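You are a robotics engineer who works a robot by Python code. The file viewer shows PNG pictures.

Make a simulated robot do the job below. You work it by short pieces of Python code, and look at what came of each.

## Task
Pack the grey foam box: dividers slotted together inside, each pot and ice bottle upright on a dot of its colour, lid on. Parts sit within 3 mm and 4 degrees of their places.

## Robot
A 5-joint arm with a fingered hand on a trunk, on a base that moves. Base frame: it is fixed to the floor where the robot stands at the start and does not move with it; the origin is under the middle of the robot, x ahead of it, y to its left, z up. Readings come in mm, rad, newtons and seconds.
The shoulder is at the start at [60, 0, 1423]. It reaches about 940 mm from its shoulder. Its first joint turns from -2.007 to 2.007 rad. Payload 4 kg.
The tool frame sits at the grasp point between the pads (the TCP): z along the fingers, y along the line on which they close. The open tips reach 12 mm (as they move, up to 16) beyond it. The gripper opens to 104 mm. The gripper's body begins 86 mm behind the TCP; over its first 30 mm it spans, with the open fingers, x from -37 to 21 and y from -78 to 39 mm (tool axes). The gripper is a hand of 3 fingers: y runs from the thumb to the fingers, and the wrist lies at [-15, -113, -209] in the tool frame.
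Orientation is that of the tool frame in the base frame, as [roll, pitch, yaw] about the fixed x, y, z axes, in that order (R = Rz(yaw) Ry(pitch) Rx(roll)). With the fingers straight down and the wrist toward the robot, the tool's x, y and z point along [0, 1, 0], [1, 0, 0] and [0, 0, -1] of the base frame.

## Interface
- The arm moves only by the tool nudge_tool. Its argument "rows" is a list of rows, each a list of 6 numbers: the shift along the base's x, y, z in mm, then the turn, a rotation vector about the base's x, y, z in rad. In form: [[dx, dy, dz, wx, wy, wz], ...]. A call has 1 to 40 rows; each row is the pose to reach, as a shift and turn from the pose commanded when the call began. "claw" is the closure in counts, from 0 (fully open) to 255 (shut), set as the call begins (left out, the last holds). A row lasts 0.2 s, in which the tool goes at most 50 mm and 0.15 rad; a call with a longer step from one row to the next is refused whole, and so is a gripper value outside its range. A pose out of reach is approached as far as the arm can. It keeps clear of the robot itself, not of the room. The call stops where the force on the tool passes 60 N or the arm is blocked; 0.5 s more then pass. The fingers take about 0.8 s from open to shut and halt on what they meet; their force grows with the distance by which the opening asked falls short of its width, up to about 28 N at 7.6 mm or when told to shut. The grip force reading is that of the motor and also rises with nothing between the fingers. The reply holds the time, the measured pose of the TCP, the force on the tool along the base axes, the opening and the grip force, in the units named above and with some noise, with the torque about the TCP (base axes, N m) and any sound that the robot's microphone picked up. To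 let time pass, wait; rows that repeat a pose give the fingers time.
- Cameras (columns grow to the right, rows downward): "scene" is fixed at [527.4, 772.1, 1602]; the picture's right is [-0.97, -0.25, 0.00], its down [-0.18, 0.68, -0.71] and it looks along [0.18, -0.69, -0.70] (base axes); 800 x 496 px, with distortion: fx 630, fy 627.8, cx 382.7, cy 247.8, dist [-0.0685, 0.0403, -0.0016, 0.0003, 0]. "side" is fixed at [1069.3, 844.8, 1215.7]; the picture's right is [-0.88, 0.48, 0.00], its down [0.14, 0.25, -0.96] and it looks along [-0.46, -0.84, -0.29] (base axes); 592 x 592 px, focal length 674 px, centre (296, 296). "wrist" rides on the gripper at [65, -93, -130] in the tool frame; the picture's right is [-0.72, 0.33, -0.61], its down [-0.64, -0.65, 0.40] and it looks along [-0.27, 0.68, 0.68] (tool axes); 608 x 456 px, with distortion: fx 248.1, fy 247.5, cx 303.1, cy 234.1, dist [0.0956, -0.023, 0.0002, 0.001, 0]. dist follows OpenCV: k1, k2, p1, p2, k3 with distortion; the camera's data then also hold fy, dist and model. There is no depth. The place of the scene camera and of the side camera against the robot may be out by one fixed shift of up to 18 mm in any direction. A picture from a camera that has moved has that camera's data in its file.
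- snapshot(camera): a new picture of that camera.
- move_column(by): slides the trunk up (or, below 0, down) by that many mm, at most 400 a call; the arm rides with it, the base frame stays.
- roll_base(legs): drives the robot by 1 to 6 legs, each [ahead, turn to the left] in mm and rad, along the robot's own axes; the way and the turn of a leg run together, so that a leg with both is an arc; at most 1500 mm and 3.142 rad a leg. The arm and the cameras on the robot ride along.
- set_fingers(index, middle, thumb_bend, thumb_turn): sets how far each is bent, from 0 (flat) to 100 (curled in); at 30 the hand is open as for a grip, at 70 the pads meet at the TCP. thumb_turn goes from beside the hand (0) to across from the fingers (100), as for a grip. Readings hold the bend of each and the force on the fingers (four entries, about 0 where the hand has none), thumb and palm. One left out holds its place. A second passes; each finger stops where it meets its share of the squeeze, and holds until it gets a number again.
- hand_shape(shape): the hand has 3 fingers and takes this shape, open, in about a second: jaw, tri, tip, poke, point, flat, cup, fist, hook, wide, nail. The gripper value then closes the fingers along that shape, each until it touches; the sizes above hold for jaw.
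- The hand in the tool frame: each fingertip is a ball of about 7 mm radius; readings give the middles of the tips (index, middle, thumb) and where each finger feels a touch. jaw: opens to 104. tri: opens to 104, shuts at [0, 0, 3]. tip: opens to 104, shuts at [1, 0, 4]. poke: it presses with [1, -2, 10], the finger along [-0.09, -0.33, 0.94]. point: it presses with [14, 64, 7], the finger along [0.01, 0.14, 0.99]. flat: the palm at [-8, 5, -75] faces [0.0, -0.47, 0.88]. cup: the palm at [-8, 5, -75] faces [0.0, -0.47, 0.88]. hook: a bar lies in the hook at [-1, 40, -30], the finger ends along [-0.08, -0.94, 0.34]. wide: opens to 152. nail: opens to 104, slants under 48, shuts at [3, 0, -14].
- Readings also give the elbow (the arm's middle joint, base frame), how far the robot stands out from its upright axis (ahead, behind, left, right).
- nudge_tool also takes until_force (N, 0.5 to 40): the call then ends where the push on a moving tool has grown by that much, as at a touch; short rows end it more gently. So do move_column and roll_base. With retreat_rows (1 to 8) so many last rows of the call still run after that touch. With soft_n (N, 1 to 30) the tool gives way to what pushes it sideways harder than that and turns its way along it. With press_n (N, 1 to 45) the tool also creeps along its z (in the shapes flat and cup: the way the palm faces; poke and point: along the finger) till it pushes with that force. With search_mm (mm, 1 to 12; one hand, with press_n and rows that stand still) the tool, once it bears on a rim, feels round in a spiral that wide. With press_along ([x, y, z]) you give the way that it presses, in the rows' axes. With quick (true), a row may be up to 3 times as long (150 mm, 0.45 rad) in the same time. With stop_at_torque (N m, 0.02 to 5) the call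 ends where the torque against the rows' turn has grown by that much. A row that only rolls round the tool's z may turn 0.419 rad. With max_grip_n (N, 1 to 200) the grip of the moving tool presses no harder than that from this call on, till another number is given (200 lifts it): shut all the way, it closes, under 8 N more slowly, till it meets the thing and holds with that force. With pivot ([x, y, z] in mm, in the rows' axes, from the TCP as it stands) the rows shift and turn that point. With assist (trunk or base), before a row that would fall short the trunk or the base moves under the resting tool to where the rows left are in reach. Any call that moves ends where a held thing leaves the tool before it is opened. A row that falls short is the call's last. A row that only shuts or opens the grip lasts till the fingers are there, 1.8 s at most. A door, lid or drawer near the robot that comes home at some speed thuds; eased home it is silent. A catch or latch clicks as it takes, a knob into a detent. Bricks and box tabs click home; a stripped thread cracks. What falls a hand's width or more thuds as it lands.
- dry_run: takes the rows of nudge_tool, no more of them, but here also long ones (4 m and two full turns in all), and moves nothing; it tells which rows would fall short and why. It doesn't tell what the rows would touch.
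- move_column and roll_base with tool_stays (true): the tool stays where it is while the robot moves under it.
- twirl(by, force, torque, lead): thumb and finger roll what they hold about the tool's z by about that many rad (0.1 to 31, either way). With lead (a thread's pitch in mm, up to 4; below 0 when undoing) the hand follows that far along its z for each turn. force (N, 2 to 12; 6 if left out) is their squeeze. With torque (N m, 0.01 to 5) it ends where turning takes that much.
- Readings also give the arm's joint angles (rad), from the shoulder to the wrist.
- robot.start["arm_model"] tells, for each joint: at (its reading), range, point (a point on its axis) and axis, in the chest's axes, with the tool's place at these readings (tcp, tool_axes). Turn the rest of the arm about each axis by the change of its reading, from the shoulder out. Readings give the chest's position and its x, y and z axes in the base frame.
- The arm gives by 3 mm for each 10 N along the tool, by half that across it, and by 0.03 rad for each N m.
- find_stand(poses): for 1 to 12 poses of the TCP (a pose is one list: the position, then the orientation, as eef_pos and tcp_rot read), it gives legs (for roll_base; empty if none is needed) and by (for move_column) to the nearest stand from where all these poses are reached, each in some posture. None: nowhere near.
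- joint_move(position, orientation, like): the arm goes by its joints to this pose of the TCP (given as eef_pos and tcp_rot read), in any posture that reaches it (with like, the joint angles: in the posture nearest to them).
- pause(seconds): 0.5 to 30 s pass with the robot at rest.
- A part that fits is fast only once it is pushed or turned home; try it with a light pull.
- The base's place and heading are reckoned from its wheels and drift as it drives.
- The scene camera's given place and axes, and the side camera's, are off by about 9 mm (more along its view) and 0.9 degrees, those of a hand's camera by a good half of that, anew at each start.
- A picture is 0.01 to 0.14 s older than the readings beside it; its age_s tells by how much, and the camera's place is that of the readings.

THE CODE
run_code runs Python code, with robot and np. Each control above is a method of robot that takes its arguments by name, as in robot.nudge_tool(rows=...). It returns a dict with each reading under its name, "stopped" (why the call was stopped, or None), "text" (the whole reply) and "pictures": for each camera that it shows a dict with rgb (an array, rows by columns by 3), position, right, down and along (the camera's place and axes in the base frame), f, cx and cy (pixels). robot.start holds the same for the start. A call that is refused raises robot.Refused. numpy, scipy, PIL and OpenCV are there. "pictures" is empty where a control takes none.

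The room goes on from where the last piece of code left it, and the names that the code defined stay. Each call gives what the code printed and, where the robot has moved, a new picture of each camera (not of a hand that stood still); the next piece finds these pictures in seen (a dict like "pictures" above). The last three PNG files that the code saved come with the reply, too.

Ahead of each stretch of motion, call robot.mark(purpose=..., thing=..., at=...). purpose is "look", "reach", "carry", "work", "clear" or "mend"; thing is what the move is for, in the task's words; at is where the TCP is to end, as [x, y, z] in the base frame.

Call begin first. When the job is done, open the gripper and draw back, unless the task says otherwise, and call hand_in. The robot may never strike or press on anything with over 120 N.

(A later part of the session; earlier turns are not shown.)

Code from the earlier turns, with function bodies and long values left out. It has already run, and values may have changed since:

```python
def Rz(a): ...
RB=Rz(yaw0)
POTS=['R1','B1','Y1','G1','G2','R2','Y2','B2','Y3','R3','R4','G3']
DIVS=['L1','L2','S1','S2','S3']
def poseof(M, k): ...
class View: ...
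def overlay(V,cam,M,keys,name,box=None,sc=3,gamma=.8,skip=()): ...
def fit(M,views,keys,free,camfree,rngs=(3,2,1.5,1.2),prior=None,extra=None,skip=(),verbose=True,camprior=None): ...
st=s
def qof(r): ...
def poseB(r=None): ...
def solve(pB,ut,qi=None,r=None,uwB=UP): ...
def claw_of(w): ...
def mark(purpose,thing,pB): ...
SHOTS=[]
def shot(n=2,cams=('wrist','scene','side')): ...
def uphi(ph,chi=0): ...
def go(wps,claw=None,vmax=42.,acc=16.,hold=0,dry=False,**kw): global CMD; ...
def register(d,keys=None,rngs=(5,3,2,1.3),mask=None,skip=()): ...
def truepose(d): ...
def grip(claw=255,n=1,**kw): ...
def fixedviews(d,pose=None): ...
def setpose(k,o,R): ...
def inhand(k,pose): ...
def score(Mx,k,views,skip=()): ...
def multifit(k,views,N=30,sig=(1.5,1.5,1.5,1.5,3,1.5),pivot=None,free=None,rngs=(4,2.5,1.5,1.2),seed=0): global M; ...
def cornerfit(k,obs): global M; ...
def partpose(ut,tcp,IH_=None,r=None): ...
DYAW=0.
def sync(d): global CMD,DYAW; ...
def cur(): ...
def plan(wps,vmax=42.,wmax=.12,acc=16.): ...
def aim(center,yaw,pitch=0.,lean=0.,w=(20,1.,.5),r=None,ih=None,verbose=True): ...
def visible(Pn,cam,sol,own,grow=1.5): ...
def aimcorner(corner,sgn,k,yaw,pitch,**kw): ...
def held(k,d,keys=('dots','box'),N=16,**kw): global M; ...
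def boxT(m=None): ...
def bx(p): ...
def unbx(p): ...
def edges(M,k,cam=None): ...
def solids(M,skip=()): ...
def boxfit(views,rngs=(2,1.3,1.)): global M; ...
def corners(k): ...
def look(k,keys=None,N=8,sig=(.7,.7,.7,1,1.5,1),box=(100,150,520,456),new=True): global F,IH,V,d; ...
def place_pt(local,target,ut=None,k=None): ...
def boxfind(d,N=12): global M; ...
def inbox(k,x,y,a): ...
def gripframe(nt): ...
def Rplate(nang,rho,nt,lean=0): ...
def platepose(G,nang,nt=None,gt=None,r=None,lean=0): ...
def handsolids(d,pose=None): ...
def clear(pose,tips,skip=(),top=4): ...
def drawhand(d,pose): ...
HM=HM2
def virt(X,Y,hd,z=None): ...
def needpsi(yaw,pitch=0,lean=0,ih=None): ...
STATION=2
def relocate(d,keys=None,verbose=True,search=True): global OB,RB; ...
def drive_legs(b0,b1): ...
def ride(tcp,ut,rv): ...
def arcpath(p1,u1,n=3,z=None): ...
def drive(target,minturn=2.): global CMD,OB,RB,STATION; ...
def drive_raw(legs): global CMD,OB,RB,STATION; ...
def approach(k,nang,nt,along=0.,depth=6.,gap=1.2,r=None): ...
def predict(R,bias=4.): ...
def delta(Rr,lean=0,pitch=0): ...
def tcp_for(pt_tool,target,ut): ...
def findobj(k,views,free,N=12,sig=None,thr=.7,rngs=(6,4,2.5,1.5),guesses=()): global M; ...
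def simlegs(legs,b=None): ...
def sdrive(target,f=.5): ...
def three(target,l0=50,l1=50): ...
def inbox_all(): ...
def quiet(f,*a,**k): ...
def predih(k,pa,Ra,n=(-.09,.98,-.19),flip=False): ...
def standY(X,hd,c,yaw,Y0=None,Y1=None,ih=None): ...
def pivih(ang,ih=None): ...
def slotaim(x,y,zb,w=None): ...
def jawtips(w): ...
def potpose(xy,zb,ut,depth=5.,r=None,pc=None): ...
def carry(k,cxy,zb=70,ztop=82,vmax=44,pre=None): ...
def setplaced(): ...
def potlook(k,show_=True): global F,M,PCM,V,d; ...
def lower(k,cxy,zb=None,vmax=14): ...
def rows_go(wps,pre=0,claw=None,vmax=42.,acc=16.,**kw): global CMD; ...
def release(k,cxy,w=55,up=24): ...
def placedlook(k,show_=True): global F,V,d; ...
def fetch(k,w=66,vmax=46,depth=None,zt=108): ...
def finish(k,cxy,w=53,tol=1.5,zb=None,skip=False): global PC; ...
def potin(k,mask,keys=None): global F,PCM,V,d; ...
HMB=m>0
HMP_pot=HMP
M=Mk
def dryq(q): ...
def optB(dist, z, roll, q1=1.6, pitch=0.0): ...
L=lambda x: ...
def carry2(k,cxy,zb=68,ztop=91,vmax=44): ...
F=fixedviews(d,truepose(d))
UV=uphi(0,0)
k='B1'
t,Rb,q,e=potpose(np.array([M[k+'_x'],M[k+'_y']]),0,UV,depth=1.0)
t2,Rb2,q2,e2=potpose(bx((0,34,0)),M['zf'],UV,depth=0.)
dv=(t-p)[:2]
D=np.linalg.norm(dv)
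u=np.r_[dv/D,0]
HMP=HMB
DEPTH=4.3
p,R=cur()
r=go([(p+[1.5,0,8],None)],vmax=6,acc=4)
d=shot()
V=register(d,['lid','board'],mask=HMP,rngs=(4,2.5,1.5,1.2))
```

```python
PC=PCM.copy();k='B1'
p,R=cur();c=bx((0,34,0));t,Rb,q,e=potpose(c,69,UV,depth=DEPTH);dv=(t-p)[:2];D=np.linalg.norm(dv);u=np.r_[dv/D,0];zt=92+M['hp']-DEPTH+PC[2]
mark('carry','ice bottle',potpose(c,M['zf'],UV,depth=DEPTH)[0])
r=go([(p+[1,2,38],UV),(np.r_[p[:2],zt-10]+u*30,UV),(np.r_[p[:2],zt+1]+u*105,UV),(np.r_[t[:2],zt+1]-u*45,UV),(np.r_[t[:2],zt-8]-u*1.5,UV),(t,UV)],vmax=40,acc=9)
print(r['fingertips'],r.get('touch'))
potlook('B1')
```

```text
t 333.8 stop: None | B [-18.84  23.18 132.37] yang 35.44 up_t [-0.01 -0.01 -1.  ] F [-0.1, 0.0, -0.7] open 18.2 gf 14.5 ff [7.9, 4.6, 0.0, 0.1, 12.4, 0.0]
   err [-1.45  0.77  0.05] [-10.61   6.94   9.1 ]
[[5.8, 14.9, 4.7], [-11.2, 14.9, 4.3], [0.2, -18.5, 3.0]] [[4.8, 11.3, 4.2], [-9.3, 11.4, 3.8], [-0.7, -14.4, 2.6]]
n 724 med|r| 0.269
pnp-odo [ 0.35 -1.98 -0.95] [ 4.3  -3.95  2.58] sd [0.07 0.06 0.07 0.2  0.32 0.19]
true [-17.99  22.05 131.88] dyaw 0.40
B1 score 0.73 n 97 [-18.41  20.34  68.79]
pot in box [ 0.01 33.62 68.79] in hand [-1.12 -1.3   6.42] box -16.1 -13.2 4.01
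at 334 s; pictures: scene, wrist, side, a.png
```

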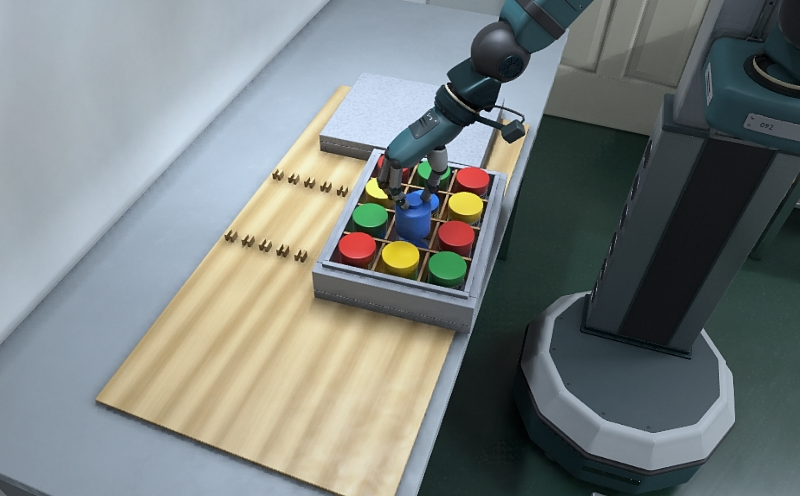

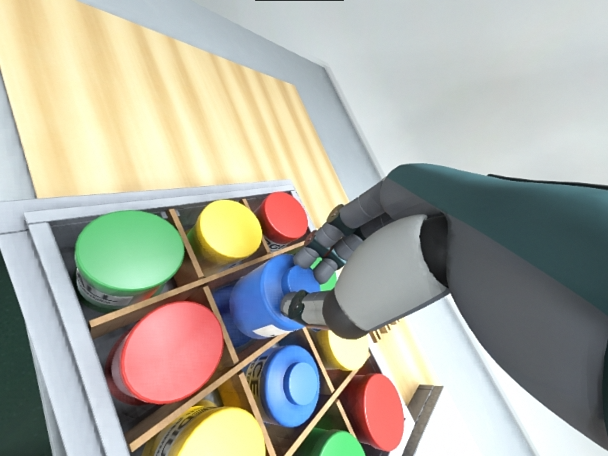

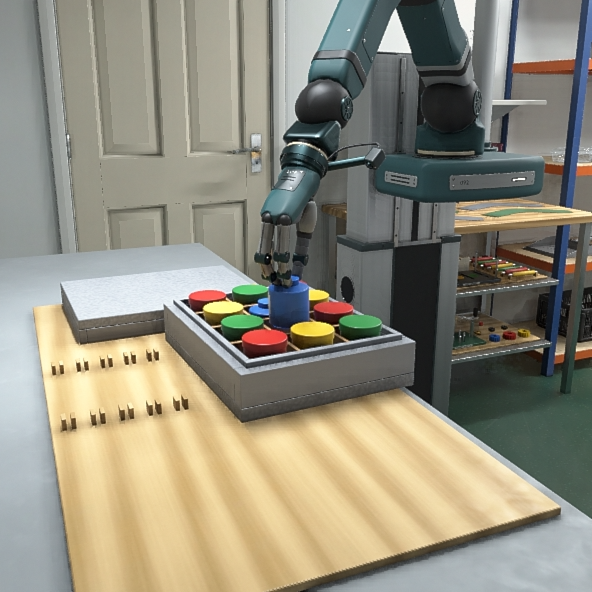

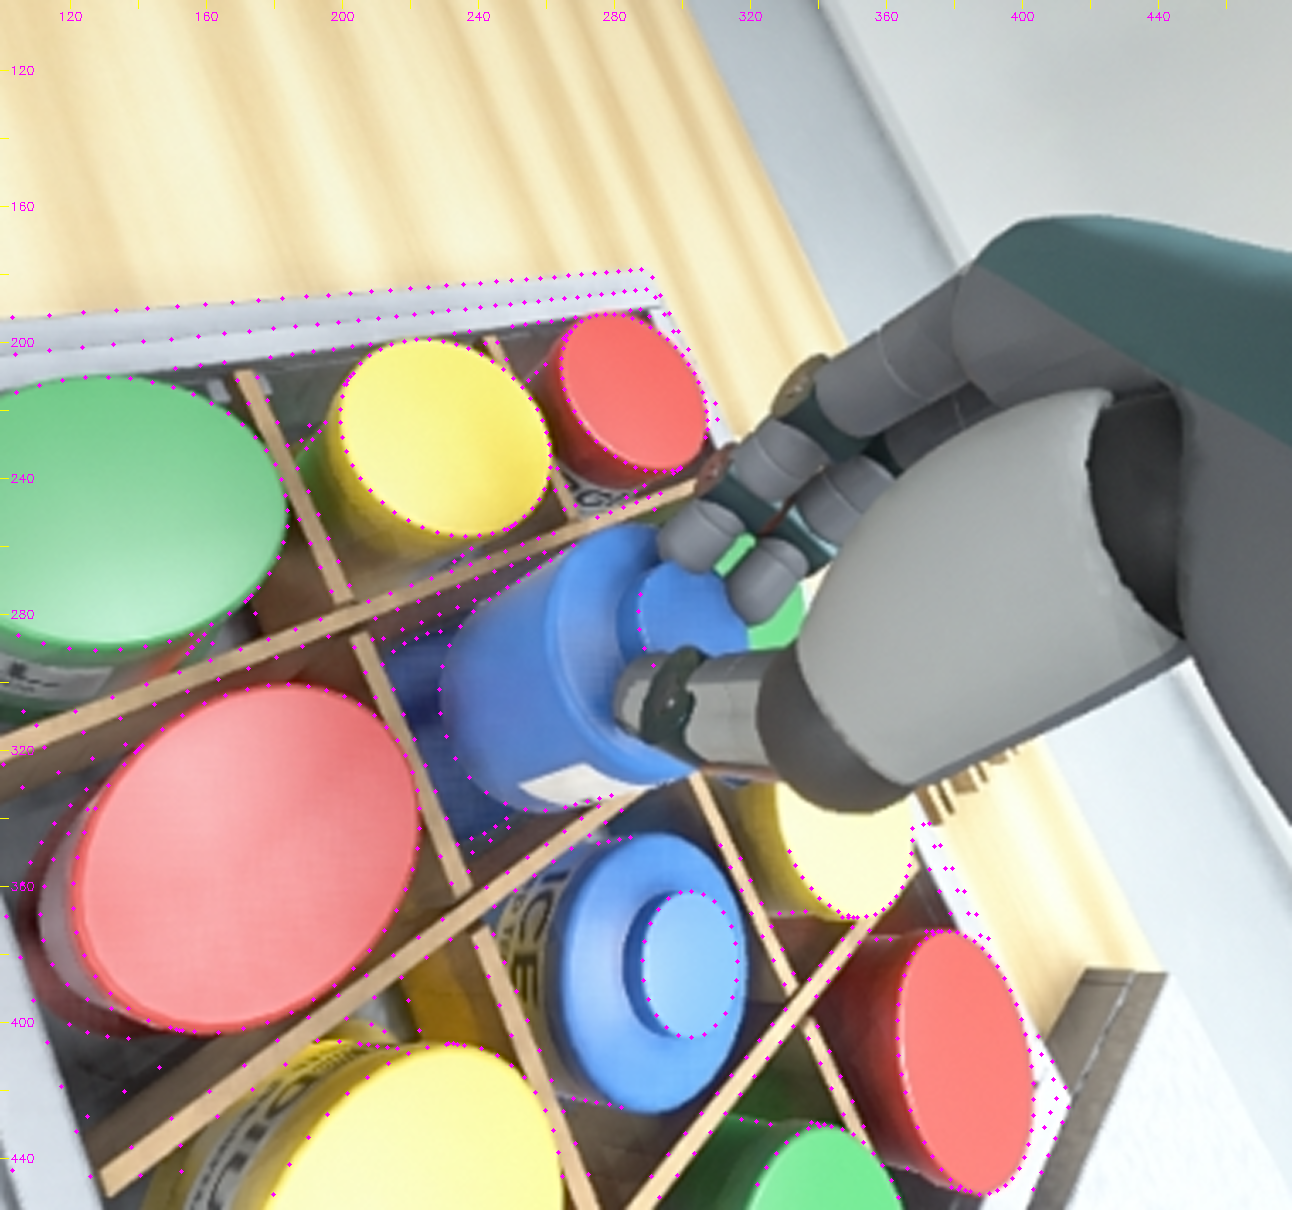

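```python
k='B1';r=lower(k,(0.2,33.9),zb=M['zf']+.0,vmax=12);print(r['fingertips'],r.get('touch'))
PC=PCM.copy();PCkeep=PCM.copy();potlook(k);p,R=truepose(d);print('by hand pose',unbx(p+R@PCkeep-[0,0,M['hp']-DEPTH]))
```

```text
t 335.6 stop: None | B [-18.32  23.37  82.77] yang 35.33 up_t [-0.  0. -1.] F [-0.9, 0.0, 2.1] open 18.3 gf 13.7 ff [8.0, 6.5, 0.1, 0.0, 13.8, 0.0]
   err [-0.5   1.03  1.91] [ 3.47 -5.25  2.19]
[[5.8, 14.9, 4.7], [-11.2, 14.9, 4.3], [0.2, -18.5, 3.0]] [[3.3, 10.9, 4.3], [-9.7, 11.8, 5.5], [-1.3, -14.6, 3.3]]
n 583 med|r| 0.331
pnp-odo [ 0.93 -1.59 -0.9 ] [ 1.29 -2.48  5.27] sd [0.05 0.05 0.05 0.22 0.31 0.21]
true [-17.09  22.55  82.16] dyaw 0.40
B1 score 0.79 n 29 [-17.6   20.86  19.2 ]
pot in box [ 0.84 34.06 19.2 ] in hand [-1.05 -1.42  6.28] box -16.0 -13.2 4.02
by hand pose [ 0.98 34.06 19.06]
at 336 s; pictures: scene, wrist, side, a.png
```

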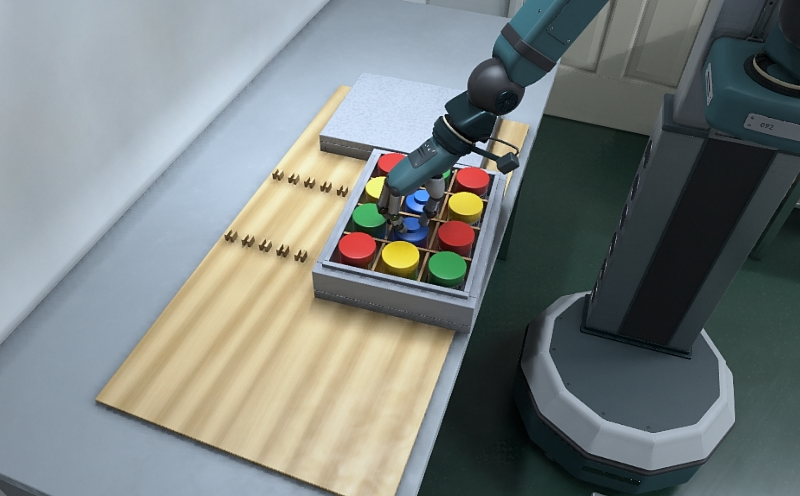

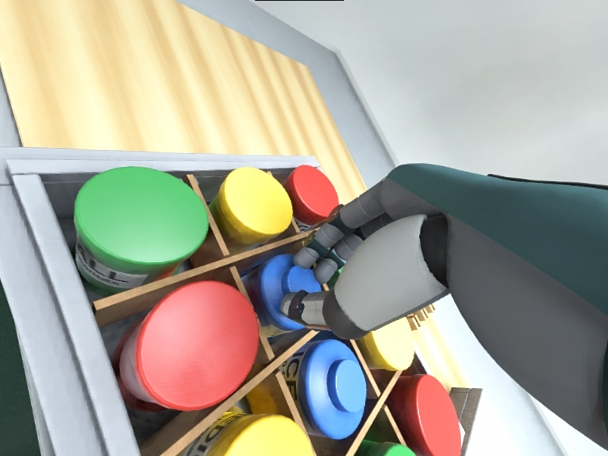

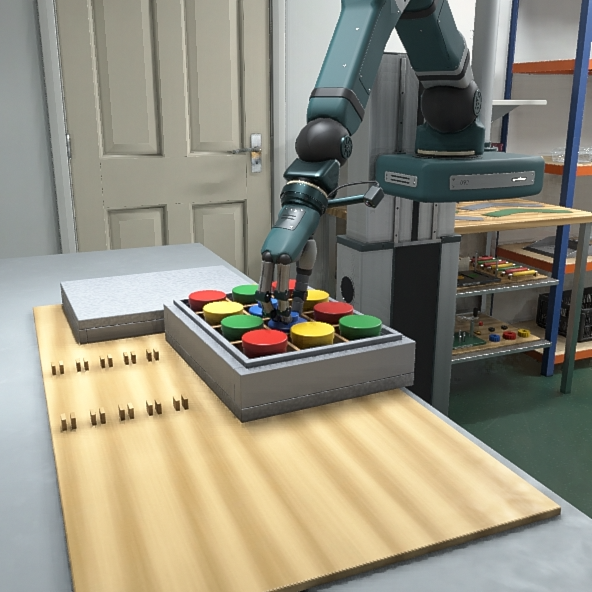

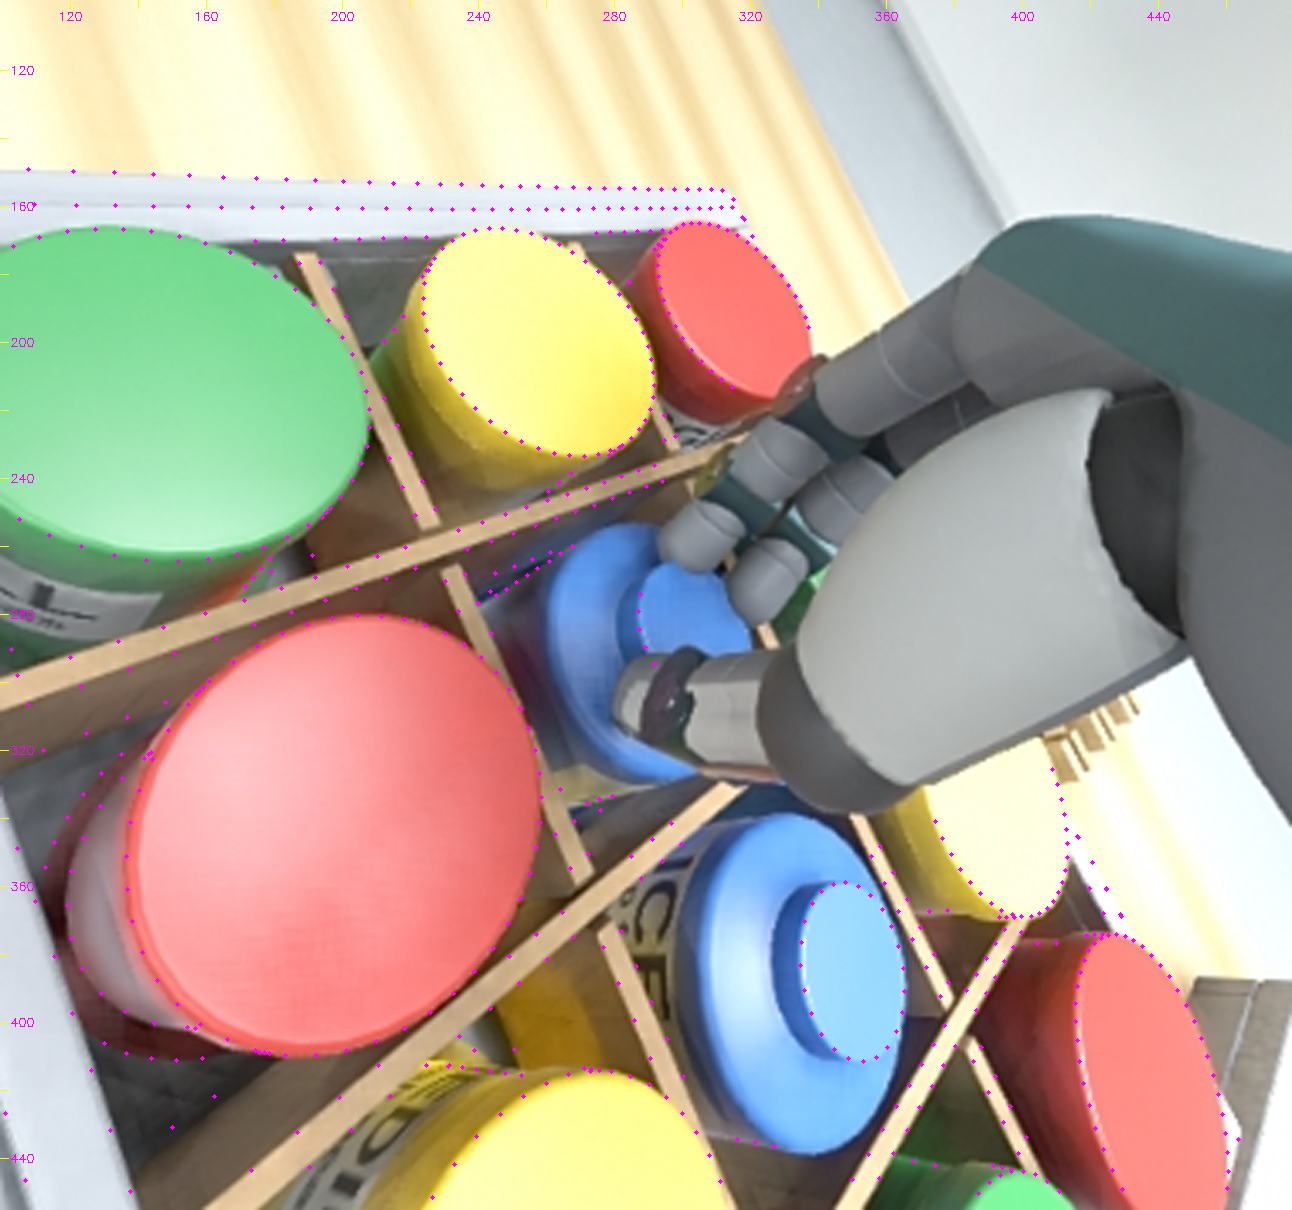

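```python
release('B1',(0,34),w=36,up=24);HMP=HMP_pot;placedlook('B1')
def survey(views):
    global M
    out={}
    for k in POTS:
        m,_=fit(M,views,[k],[k+'_x',k+'_y'],[],rngs=(2.5,1.5,1.2),verbose=False);o=unbx(np.array([m[k+'_x'],m[k+'_y'],0]))[:2]
        c=np.array([round(o[0]/68)*68,round((o[1]-34)/68)*68+34]);sc=score(m,k,views)
        print(k,o,'off %.1f'%np.linalg.norm(o-c),'score %.2f n %d'%(sc[1]/max(sc[2],1),sc[2]));out[k]=o
    return out
o_=survey([V]+F)
```

```text
t 337.8 stop: None | B [-18.2   23.19 105.37] yang 35.33 up_t [-0.01 -0.   -1.  ] F [0.4, -0.3, -0.4] open 36.2 gf 0.1 ff [0.0, 0.1, 0.0, 0.1, 0.1, 0.1]
n 645 med|r| 0.278
pnp-odo [ 0.57 -2.12 -0.39] [ 2.87 -1.73  5.38] sd [0.06 0.05 0.06 0.2  0.31 0.21]
true [-17.43  22.06 105.19] dyaw 0.40
B1 score 0.79 n 81 [-16.82  20.74]
PLACED B1 [ 1.61 33.92 17.77] box -16.1 -13.2 4.01
R1 [-67.61  34.64] off 0.7 score 0.84 n 155
B1 [ 1.6  33.91] off 1.6 score 0.79 n 81
Y1 [  0.9  100.96] off 1.4 score 0.87 n 170
G1 [-68.62 102.25] off 0.7 score 0.78 n 134
G2 [67.88 33.89] off 0.2 score 0.81 n 118
R2 [ 66.69 101.61] off 1.4 score 0.86 n 155
Y2 [ 68.11 -34.31] off 0.3 score 0.84 n 101
B2 [  1.04 -33.94] off 1.0 score 0.75 n 49
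Y3 [-68.   -35.38] off 1.4 score 0.86 n 119
R3 [  67.61 -101.01] off 1.1 score 0.84 n 112
R4 [ -66.96 -102.17] off 1.0 score 0.80 n 61
G3 [  -0.4  -102.03] off 0.4 score 0.86 n 50
at 338 s; pictures: scene, wrist, side, a.png
```

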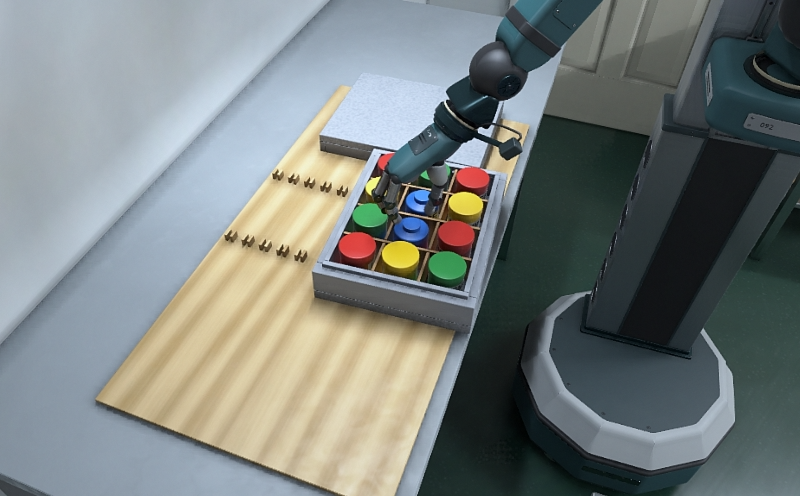

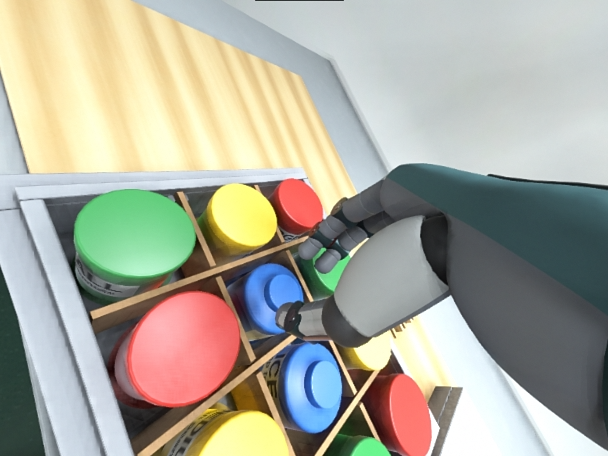

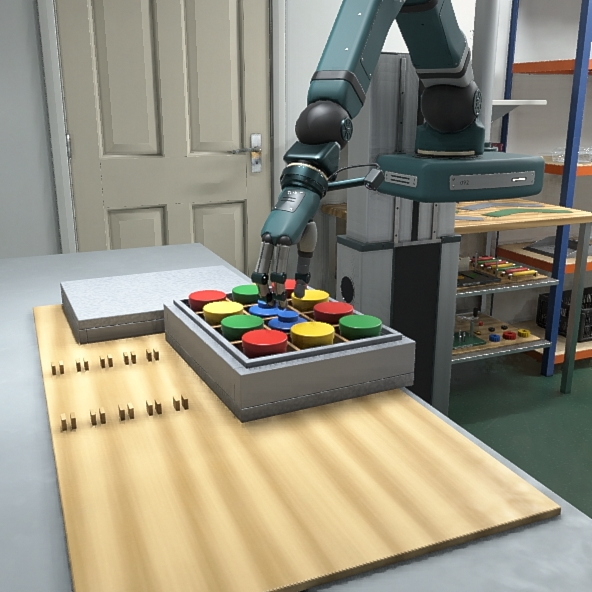

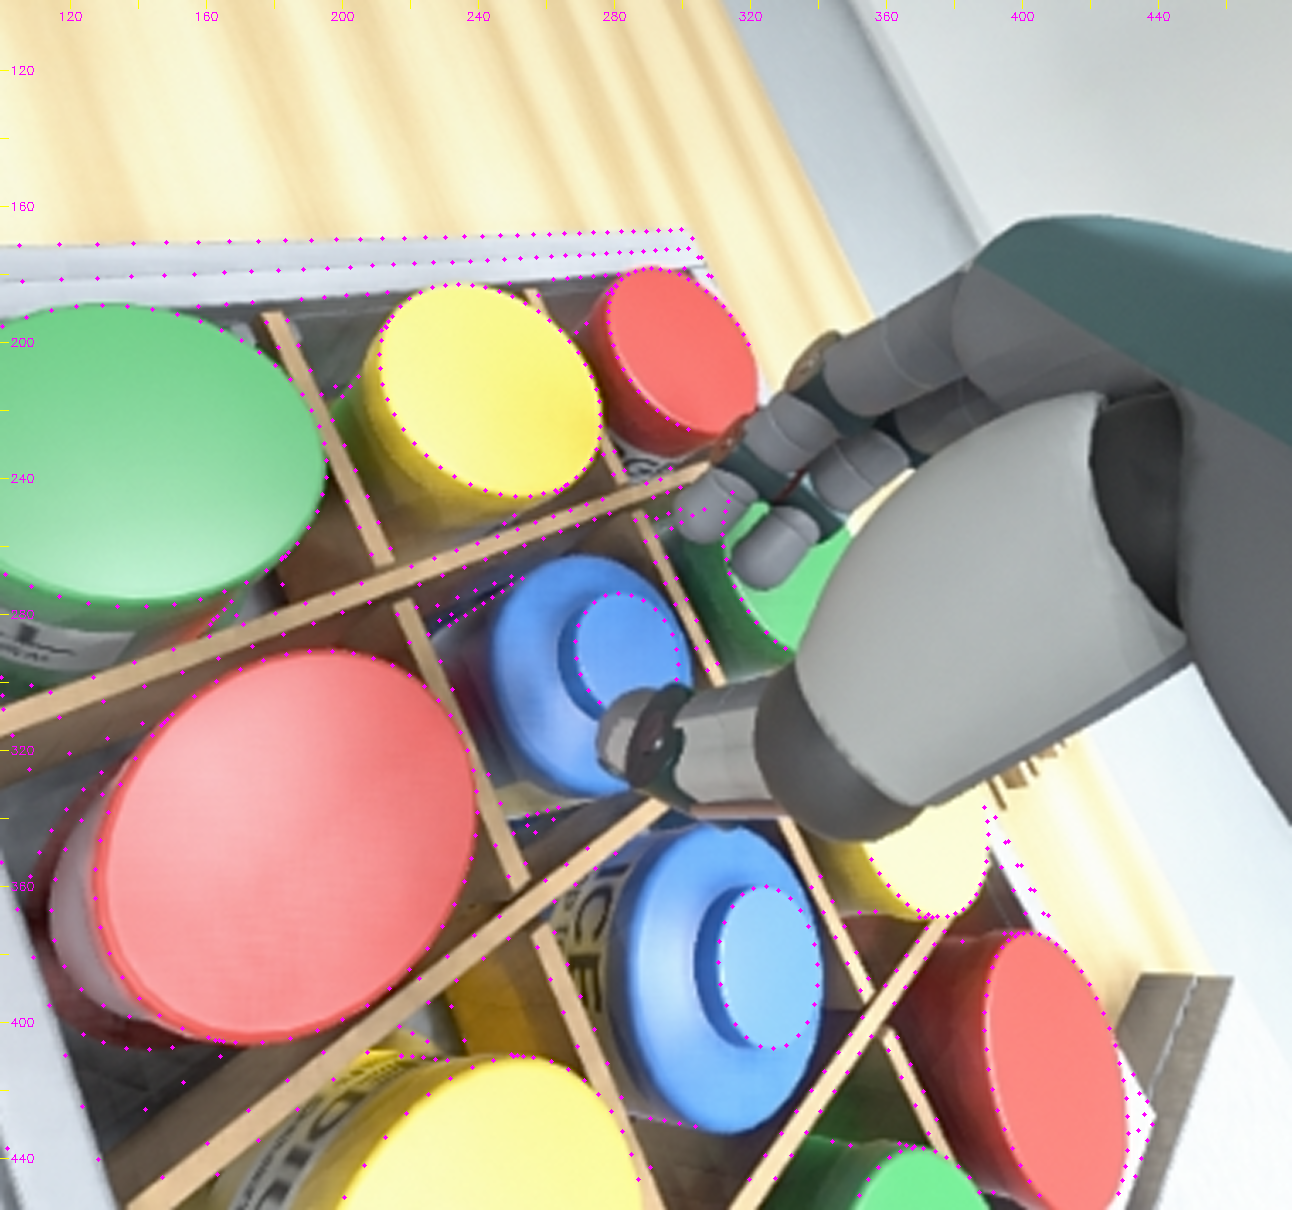

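```python
idx=[i for i,s_ in enumerate(SHOTS) if s_['station']==STATION and 'pnp' in s_]
for i in idx: print(i,SHOTS[i]['st']['time'],truepose(SHOTS[i])[0])
def divfit(i,away=(),held=None,keys=DIVS,ov=None):
    s_=SHOTS[i];m=dict(M)
    for k in away: m[k+'_x']=600.
    if held: 
        p,R=truepose(s_);m[held+'_x'],m[held+'_y'],m[held+'_z']=p-[0,0,59]
    Vv=View(s_['wrist'],s_['pnp'],HM)
    for k in keys:
        f=k+('_x' if k[0]=='L' else '_y');best=[]
        for rx in(-.05,0,.05):
            m2=dict(m);m2[k+'_rx']=rx;o,R=poseof(m2,k);o0,R0=poseof(m,k);sh=(R[:,2]-R0[:,2])*24;m2[k+'_x']-=sh[0];m2[k+'_y']-=sh[1]
            try: m2,_=fit(m2,[Vv],[k],[f,k+'_rx'],[],rngs=(2.5,1.5,1.2),verbose=False)
            except Exception: continue
            sc=score(m2,k,[Vv]);best.append((sc[1]/max(sc[2],1),sc[2],m2,dict(fit.sd)))
        sc,n,m2,sd=max(best,key=lambda b:b[0]);o,R=poseof(m2,k);j=0 if k[0]=='L' else 1
        print(i,k,'foot %.1f top %.1f lean %.1f (sd %.1f) score %.2f n %d'%(unbx(o)[j],unbx(o+R[:,2]*M['dh'])[j],np.degrees(m2[k+'_rx']),np.degrees(sd[k+'_rx']),sc,n))
        for s in('_x','_y','_rx'): m[k+s]=m2[k+s]
    if ov: overlay(Vv,Vv.cam,m,DIVS,ov,(60,230,380,456),4.5)
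divfit(idx[1],away=('R1','B1'),held='Y1',ov='a.png')
divfit(idx[3],away=('R1','B1'),ov='b.png')
divfit(idx[-1])
```

```text
97 296.5 [ 155.73 -162.61  128.69]
98 303.0 [-22.85  91.53 127.26]
99 304.5 [-26.05  91.68  77.97]
100 306.5 [-26.76  90.27 100.73]
101 306.5 [-27.24  90.42 100.83]
102 308.4 [-25.07  92.95  79.24]
103 309.4 [-25.04  90.34  79.37]
104 311.4 [-25.25  89.54 102.57]
105 316.3 [ 270.61 -311.99   60.56]
106 320.9 [-88.18  19.52 122.84]
107 322.4 [-87.24  21.04  81.63]
108 324.5 [-87.23  20.79 103.29]
109 327.6 [ 267.14 -225.9    63.78]
110 328.9 [ 266.54 -225.85   64.01]
111 330.1 [ 268.16 -224.63   70.11]
112 333.8 [-17.99  22.05 131.88]
113 335.6 [-17.09  22.55  82.16]
114 337.8 [-17.43  22.06 105.19]
98 L1 foot 33.7 top 33.7 lean -0.0 (sd 0.3) score 0.94 n 28
98 L2 foot -34.0 top -34.2 lean 0.3 (sd 0.1) score 0.94 n 39
98 S1 foot 67.0 top 69.3 lean -2.8 (sd 0.1) score 0.96 n 42
98 S2 foot -65.1 top -67.5 lean -2.9 (sd 7.6) score 0.00 n 0
98 S3 foot -0.8 top 1.3 lean -2.6 (sd 0.2) score 0.99 n 31
100 L1 foot 33.5 top 33.5 lean 0.1 (sd 0.4) score 0.89 n 24
100 L2 foot -34.2 top -34.2 lean 0.1 (sd 0.2) score 0.93 n 33
100 S1 foot 67.0 top 69.2 lean -2.6 (sd 0.2) score 0.96 n 31
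100 S2 foot -65.1 top -67.5 lean -2.9 (sd 7.6) score 0.00 n 0
100 S3 foot -0.9 top 1.1 lean -2.4 (sd 0.2) score 0.99 n 29
114 L1 foot 36.3 top 33.6 lean -3.2 (sd 3.0) score 0.95 n 23
114 L2 foot -34.0 top -34.2 lean 0.2 (sd 0.2) score 0.98 n 40
114 S1 foot 67.4 top 69.1 lean -2.0 (sd 0.2) score 0.94 n 58
114 S2 foot -67.6 top -66.4 lean 1.5 (sd 2.5) score 1.00 n 28
114 S3 foot 2.3 top 1.0 lean 1.5 (sd 0.2) score 0.90 n 27
at 338 s; pictures: a.png, b.png
```

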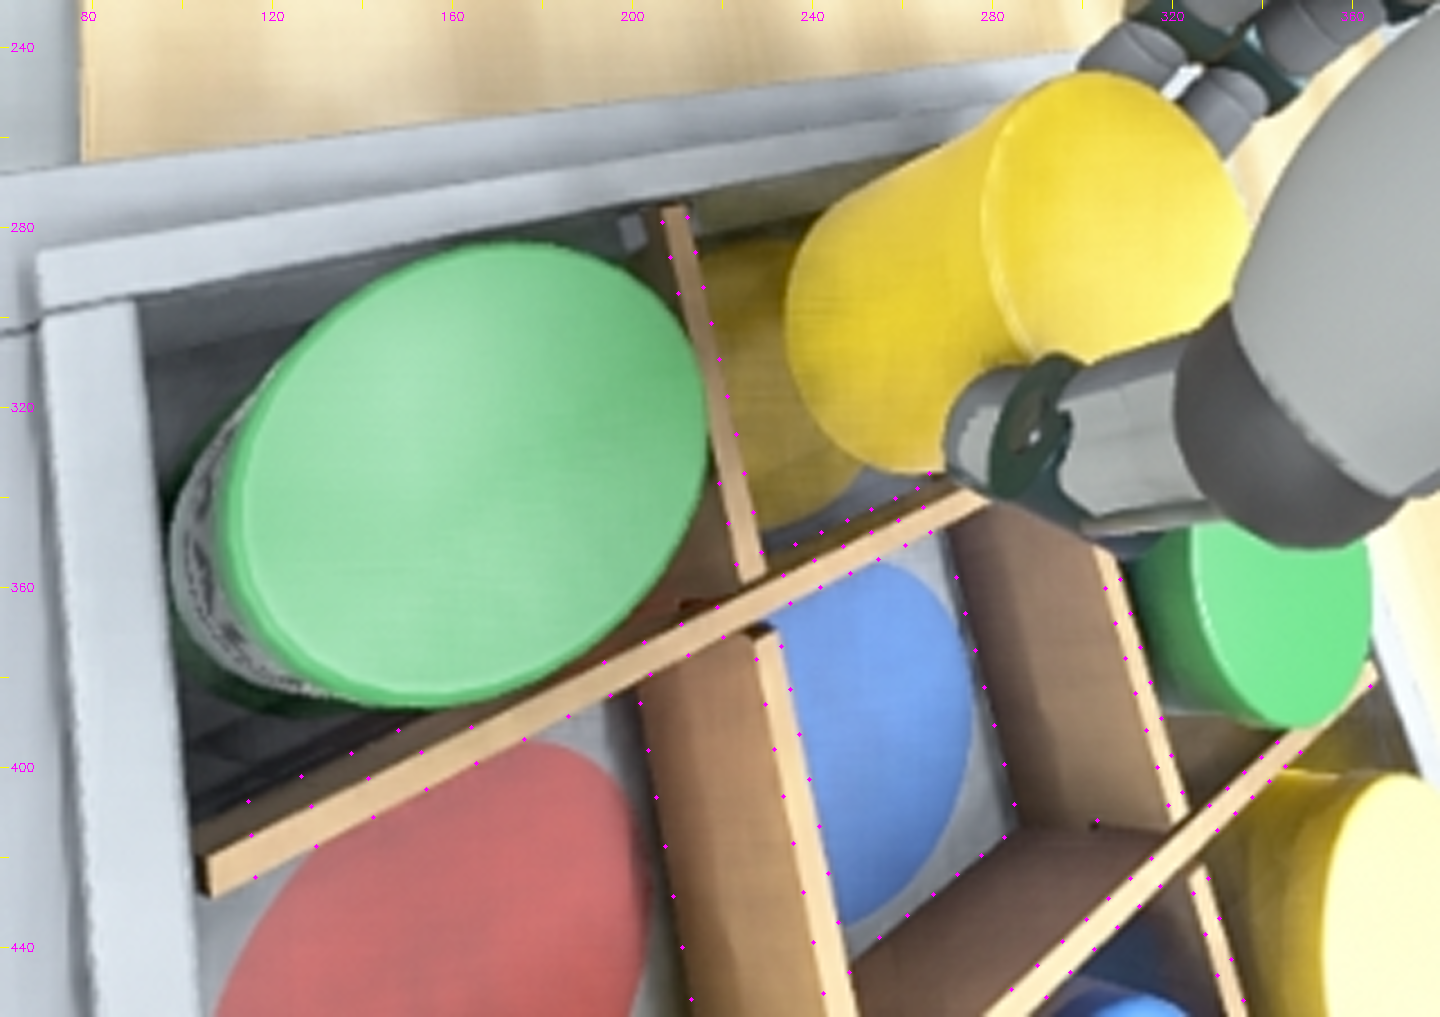

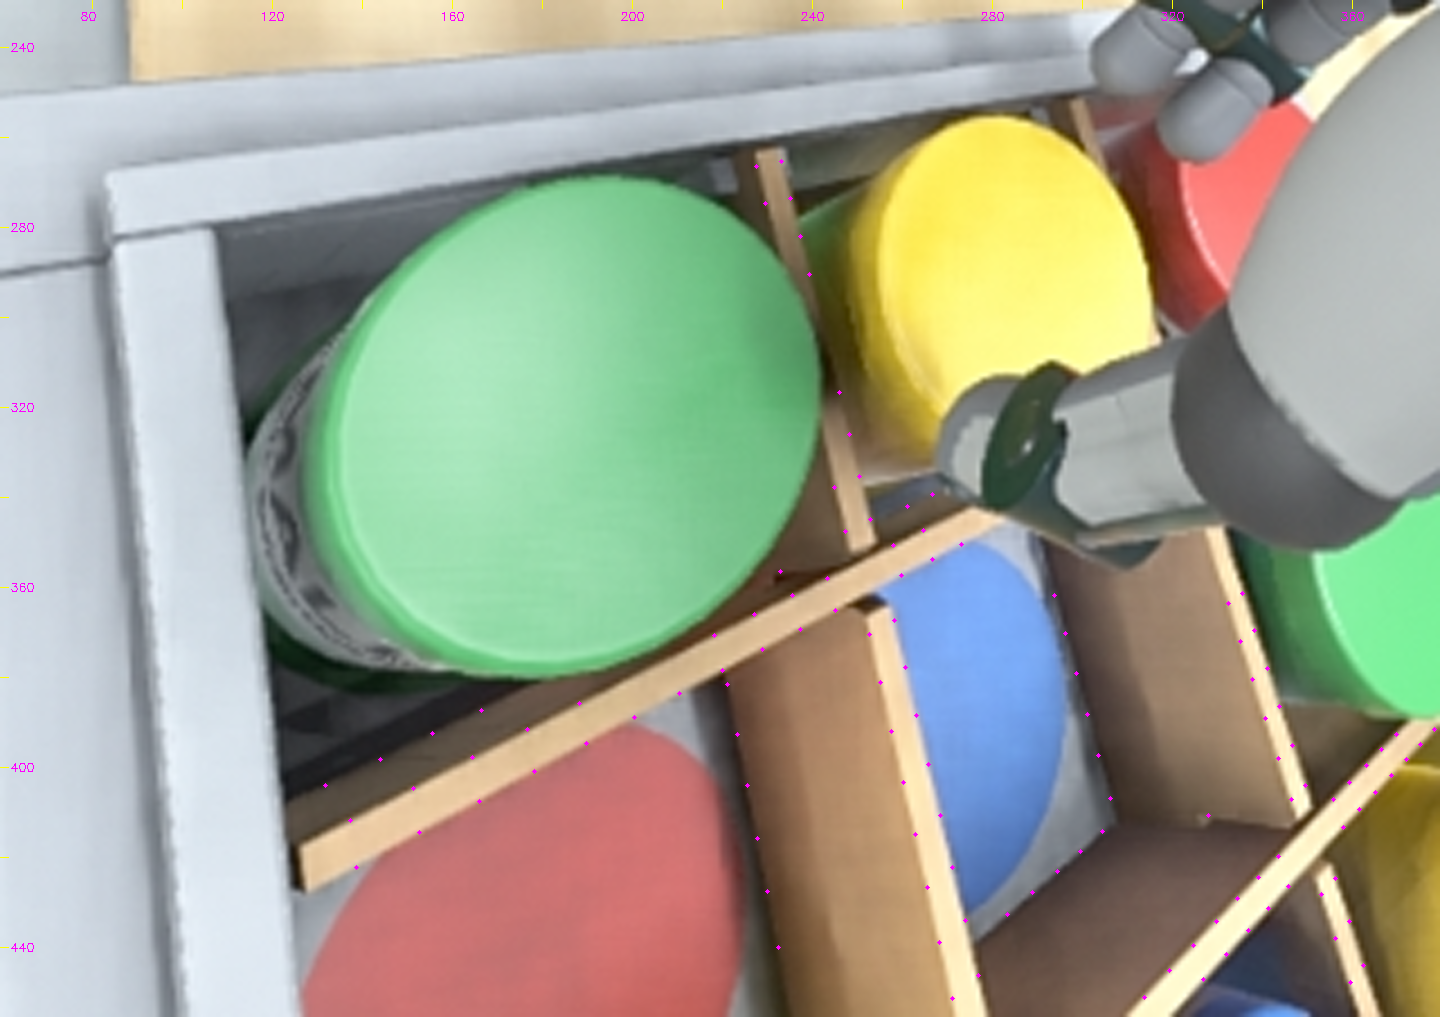

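```python
findobj('lid',[V]+F,['lid_x','lid_y','lid_a'],guesses=[(0,0,0),(-2,0,0)],rngs=(3,2,1.5,1.2),thr=.6)
def lidpt(u,v,z=0.):
    "u along the long side (+X now), v along the short side (+Y now)"
    o,R=poseof(M,'lid');return o+R@np.array([v,-u,z])
print([lidpt(u,v) for u,v in((-153.6,119.7),(153.6,119.7),(153.6,-119.7),(-153.6,-119.7))])
def tippose(pt,tip,ut,r=None):
    tcp=np.array(pt,float)
    for i in range(4):
        a_,b_,q,e=solve(tcp,ut,None if r else qof(st),r=r);Rb=Rz(DYAW)@RB.T@b_;tcp=pt-Rb@np.array(tip)
    return tcp,Rb,q,e
for w in(80,90,104):
  for chi in(12,16,20,24):
    tips=jawtips(w);t,Rb,q,e=tippose(lidpt(153.6+7.3+8,106,23),tips[0],uphi(0,chi))
    C,Rr=handsolids({'st':{'fingertips':tips}},(t,Rb));o,Rl=poseof(M,'lid');Lc=(C-o)@Rl
    gap=-Lc[:,1]-153.6-Rr
    print(w,chi,'e %.1f q3 %.2f'%(e,q[2]),'thumb low %.1f'%(C[32,2]-9),'gaps idx',gap[[0,3,6]].round(1),'z',Lc[[0,3,6],2].round(0),'mid',gap[[16,19]].round(1),clear((t,Rb),tips,top=2))
```

```text
lid score 0.84 n 334 [  86.34 -312.15   92.01]
[array([ -71.36, -197.9 ,    0.  ]), array([ 235.65, -187.14,    0.  ]), array([ 244.04, -426.39,    0.  ]), array([ -62.97, -437.15,    0.  ])]
80 12 e 0.0 q3 0.79 thumb low 34.1 gaps idx [8.  8.1 7.4] z [23. 38. 50.] mid [10.6 19.9] [('lid', (-4.1, 32)), ('board', (14.8, 16))]
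80 16 e 0.0 q3 0.60 thumb low 40.4 gaps idx [8.  9.2 9.3] z [23. 38. 50.] mid [10.5 20.7] [('lid', (2.2, 32)), ('board', (14.7, 16))]
80 20 e 2.9 q3 0.21 thumb low 46.0 gaps idx [ 8.  10.1 11. ] z [23. 38. 50.] mid [10.4 21.3] [('lid', (7.9, 32)), ('board', (14.7, 16))]
80 24 e 15.9 q3 0.21 thumb low 49.8 gaps idx [ 8.  10.8 12.3] z [23. 37. 50.] mid [ 9.8 21.2] [('lid', (8.0, 0)), ('board', (14.5, 16))]
90 12 e 0.0 q3 0.84 thumb low 36.0 gaps idx [8.  6.3 4.7] z [23. 38. 51.] mid [10.7 19. ] [('lid', (-2.1, 32)), ('board', (14.7, 16))]
90 16 e 0.0 q3 0.67 thumb low 43.0 gaps idx [8.  7.4 6.6] z [23. 38. 51.] mid [10.7 19.8] [('lid', (4.9, 32)), ('board', (14.6, 16))]
90 20 e 0.0 q3 0.32 thumb low 49.8 gaps idx [8.  8.5 8.6] z [23. 38. 51.] mid [10.6 20.6] [('lid', (7.5, 4)), ('board', (14.6, 16))]
90 24 e 12.4 q3 0.21 thumb low 54.1 gaps idx [8.  9.2 9.9] z [23. 38. 51.] mid [10.  20.6] [('lid', (8.0, 0)), ('board', (14.4, 16))]
104 12 e 0.0 q3 0.90 thumb low 38.8 gaps idx [8.  3.8 0.9] z [23. 39. 52.] mid [10.9 17.6] [('lid', (0.7, 32)), ('board', (14.5, 16))]
104 16 e 0.0 q3 0.75 thumb low 46.7 gaps idx [8.  4.9 2.9] z [23. 39. 52.] mid [10.8 18.5] [('lid', (4.0, 4)), ('board', (14.5, 16))]
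104 20 e 0.0 q3 0.51 thumb low 54.4 gaps idx [8.  6.1 5. ] z [23. 40. 53.] mid [10.7 19.4] [('lid', (5.1, 4)), ('board', (14.4, 16))]
104 24 e 7.4 q3 0.21 thumb low 60.3 gaps idx [8.  7.  6.6] z [23. 40. 53.] mid [10.4 19.8] [('lid', (6.1, 4)), ('board', (14.3, 16))]
at 338 s; pictures: none, as the robot has not moved
```

```python
tips=jawtips(90);U16=uphi(0,16);U19=uphi(0,19)
g0=lidpt(153.6+7.3+11,105,27);c0=lidpt(153.6+7.3,105,27);c1=c0+[-104,-3,0]
# predict
x=np.array([M['lid_x'],M['lid_y']]);a=M['lid_a']-np.pi/2;cl=np.array([153.6,105.])
for i in range(104):
    c=Rz(a)[:2,:2]@cl;vp=(c1-c0)[:2]/104;rho=150;v=np.array([[rho**2+c[0]**2,c[0]*c[1]],[c[0]*c[1],rho**2+c[1]**2]])@vp/(rho**2+c@c);a+=(c[0]*v[1]-c[1]*v[0])/rho**2;x=x+v
print('pred centre',x,np.degrees(a),'A',x+Rz(a)[:2,:2]@[-153.6,119.7])
tg=tippose(g0,tips[0],U16)[0];tc=tippose(c0,tips[0],U16)[0];t1,R1_,q,e=tippose(c1,tips[0],U19);print(tg,tc,t1,clear((t1,R1_),tips,skip=('lid',)))
p,R=cur();u=np.r_[(tg-p)[:2],0];u/=np.linalg.norm(u)
mark('reach','lid',tg)
r=go([(np.r_[p[:2],120]+u*50,uphi(0,3)),(np.r_[tg[:2],104]-u*60,uphi(0,13)),(tg+[-1,0,32],U16),(tg,U16)],claw=claw_of(90),vmax=46,acc=11)
d=shot();V=register(d,['lid','board'],rngs=(4,2.5,1.5,1.2));pp,RR=truepose(d);print(pp,clear((pp,RR),st['fingertips']))
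```

```text
pred centre [  10.07 -345.28] 14.644731693989582 A [-168.8 -268.3]
[ 207.69 -215.48   43.82] [ 196.72 -215.94   43.82] [  93.94 -219.68   46.33] [('board', (18.6, 16)), ('box', (42.5, 9)), ('R3', (73.0, 44)), ('L1', (77.4, 37))]
t 340.5 stop: None | B [ 208.31 -214.64   43.63] yang 8.70 up_t [ 0.   -0.28 -0.96] F [0.3, -0.2, -0.3] open 91.0 gf 0.0 ff [0.0, 0.0, 0.0, 0.0, 0.0, 0.0]
   err [ 0.62  0.84 -0.19] [-0.66  9.33 -0.59]
n 91 med|r| 0.081
pnp-odo [-0.61 -0.13 -0.61] [ 2.16 -6.38  3.77] sd [0.57 0.15 0.5  0.98 2.58 0.95]
[ 208.85 -214.21   43.31] [('lid', (8.5, 32)), ('board', (17.8, 0)), ('box', (71.1, 32)), ('R3', (117.3, 32))]
at 341 s; pictures: scene, wrist, side
```

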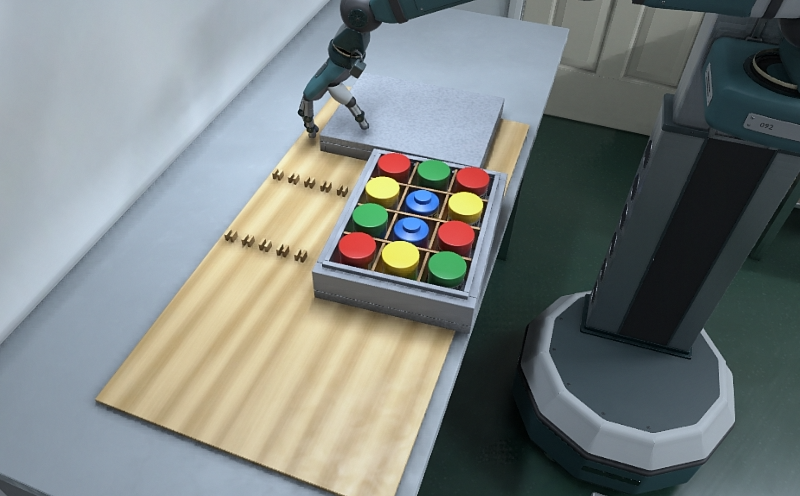

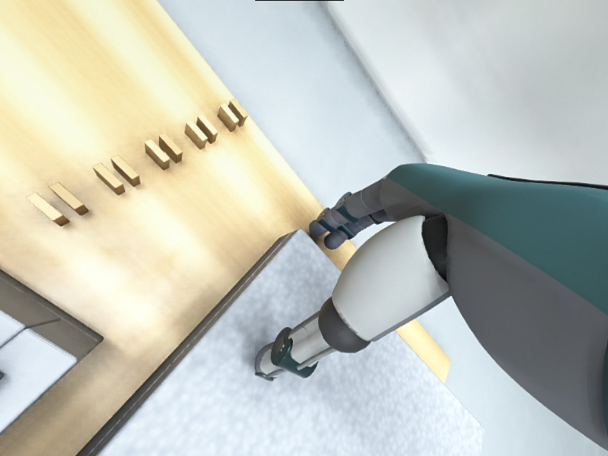

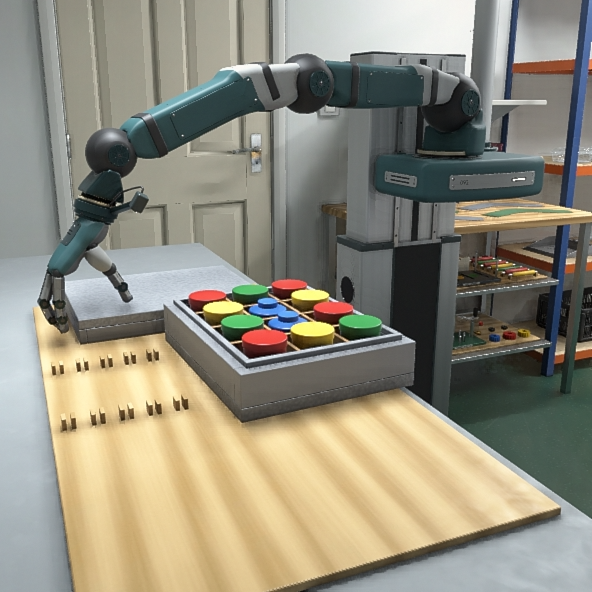

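```python
sync(d);c1=c0+[-117,-2,0];t1=tippose(c1,tips[0],U19)[0]
mark('work','lid',t1)
r=go([(tc,U16),(t1,U19)],vmax=18,acc=7)
d=shot();F=fixedviews(d,poseB());M['lid_x'],M['lid_y'],M['lid_a']=1.,-349.,np.radians(106.2)
findobj('lid',F,['lid_x','lid_y','lid_a'],sig=[6,6,.03],rngs=(6,4,2.5,1.5),thr=.7,N=20)
overlay(F[0],F[0].cam,M,['lid','box'],'a.png',(320,40,600,220),4.5)
overlay(F[1],F[1].cam,M,['lid','box'],'b.png',(60,230,380,380),4)
```

```text
true [ 208.85 -214.21   43.31] dyaw 0.39
t 342.8 stop: None | B [  78.38 -220.14   47.39] yang 10.32 up_t [-0.   -0.33 -0.95] F [0.0, -0.3, 0.6] open 90.9 gf 0.1 ff [0.1, 0.0, 0.0, 0.0, 0.0, 0.0]
   err [-2.64 -1.23  1.06] [-1.06 -1.24  2.  ]
lid score 0.84 n 263 [   0.92 -349.23  107.48]
at 343 s; pictures: scene, wrist, side, a.png, b.png
```

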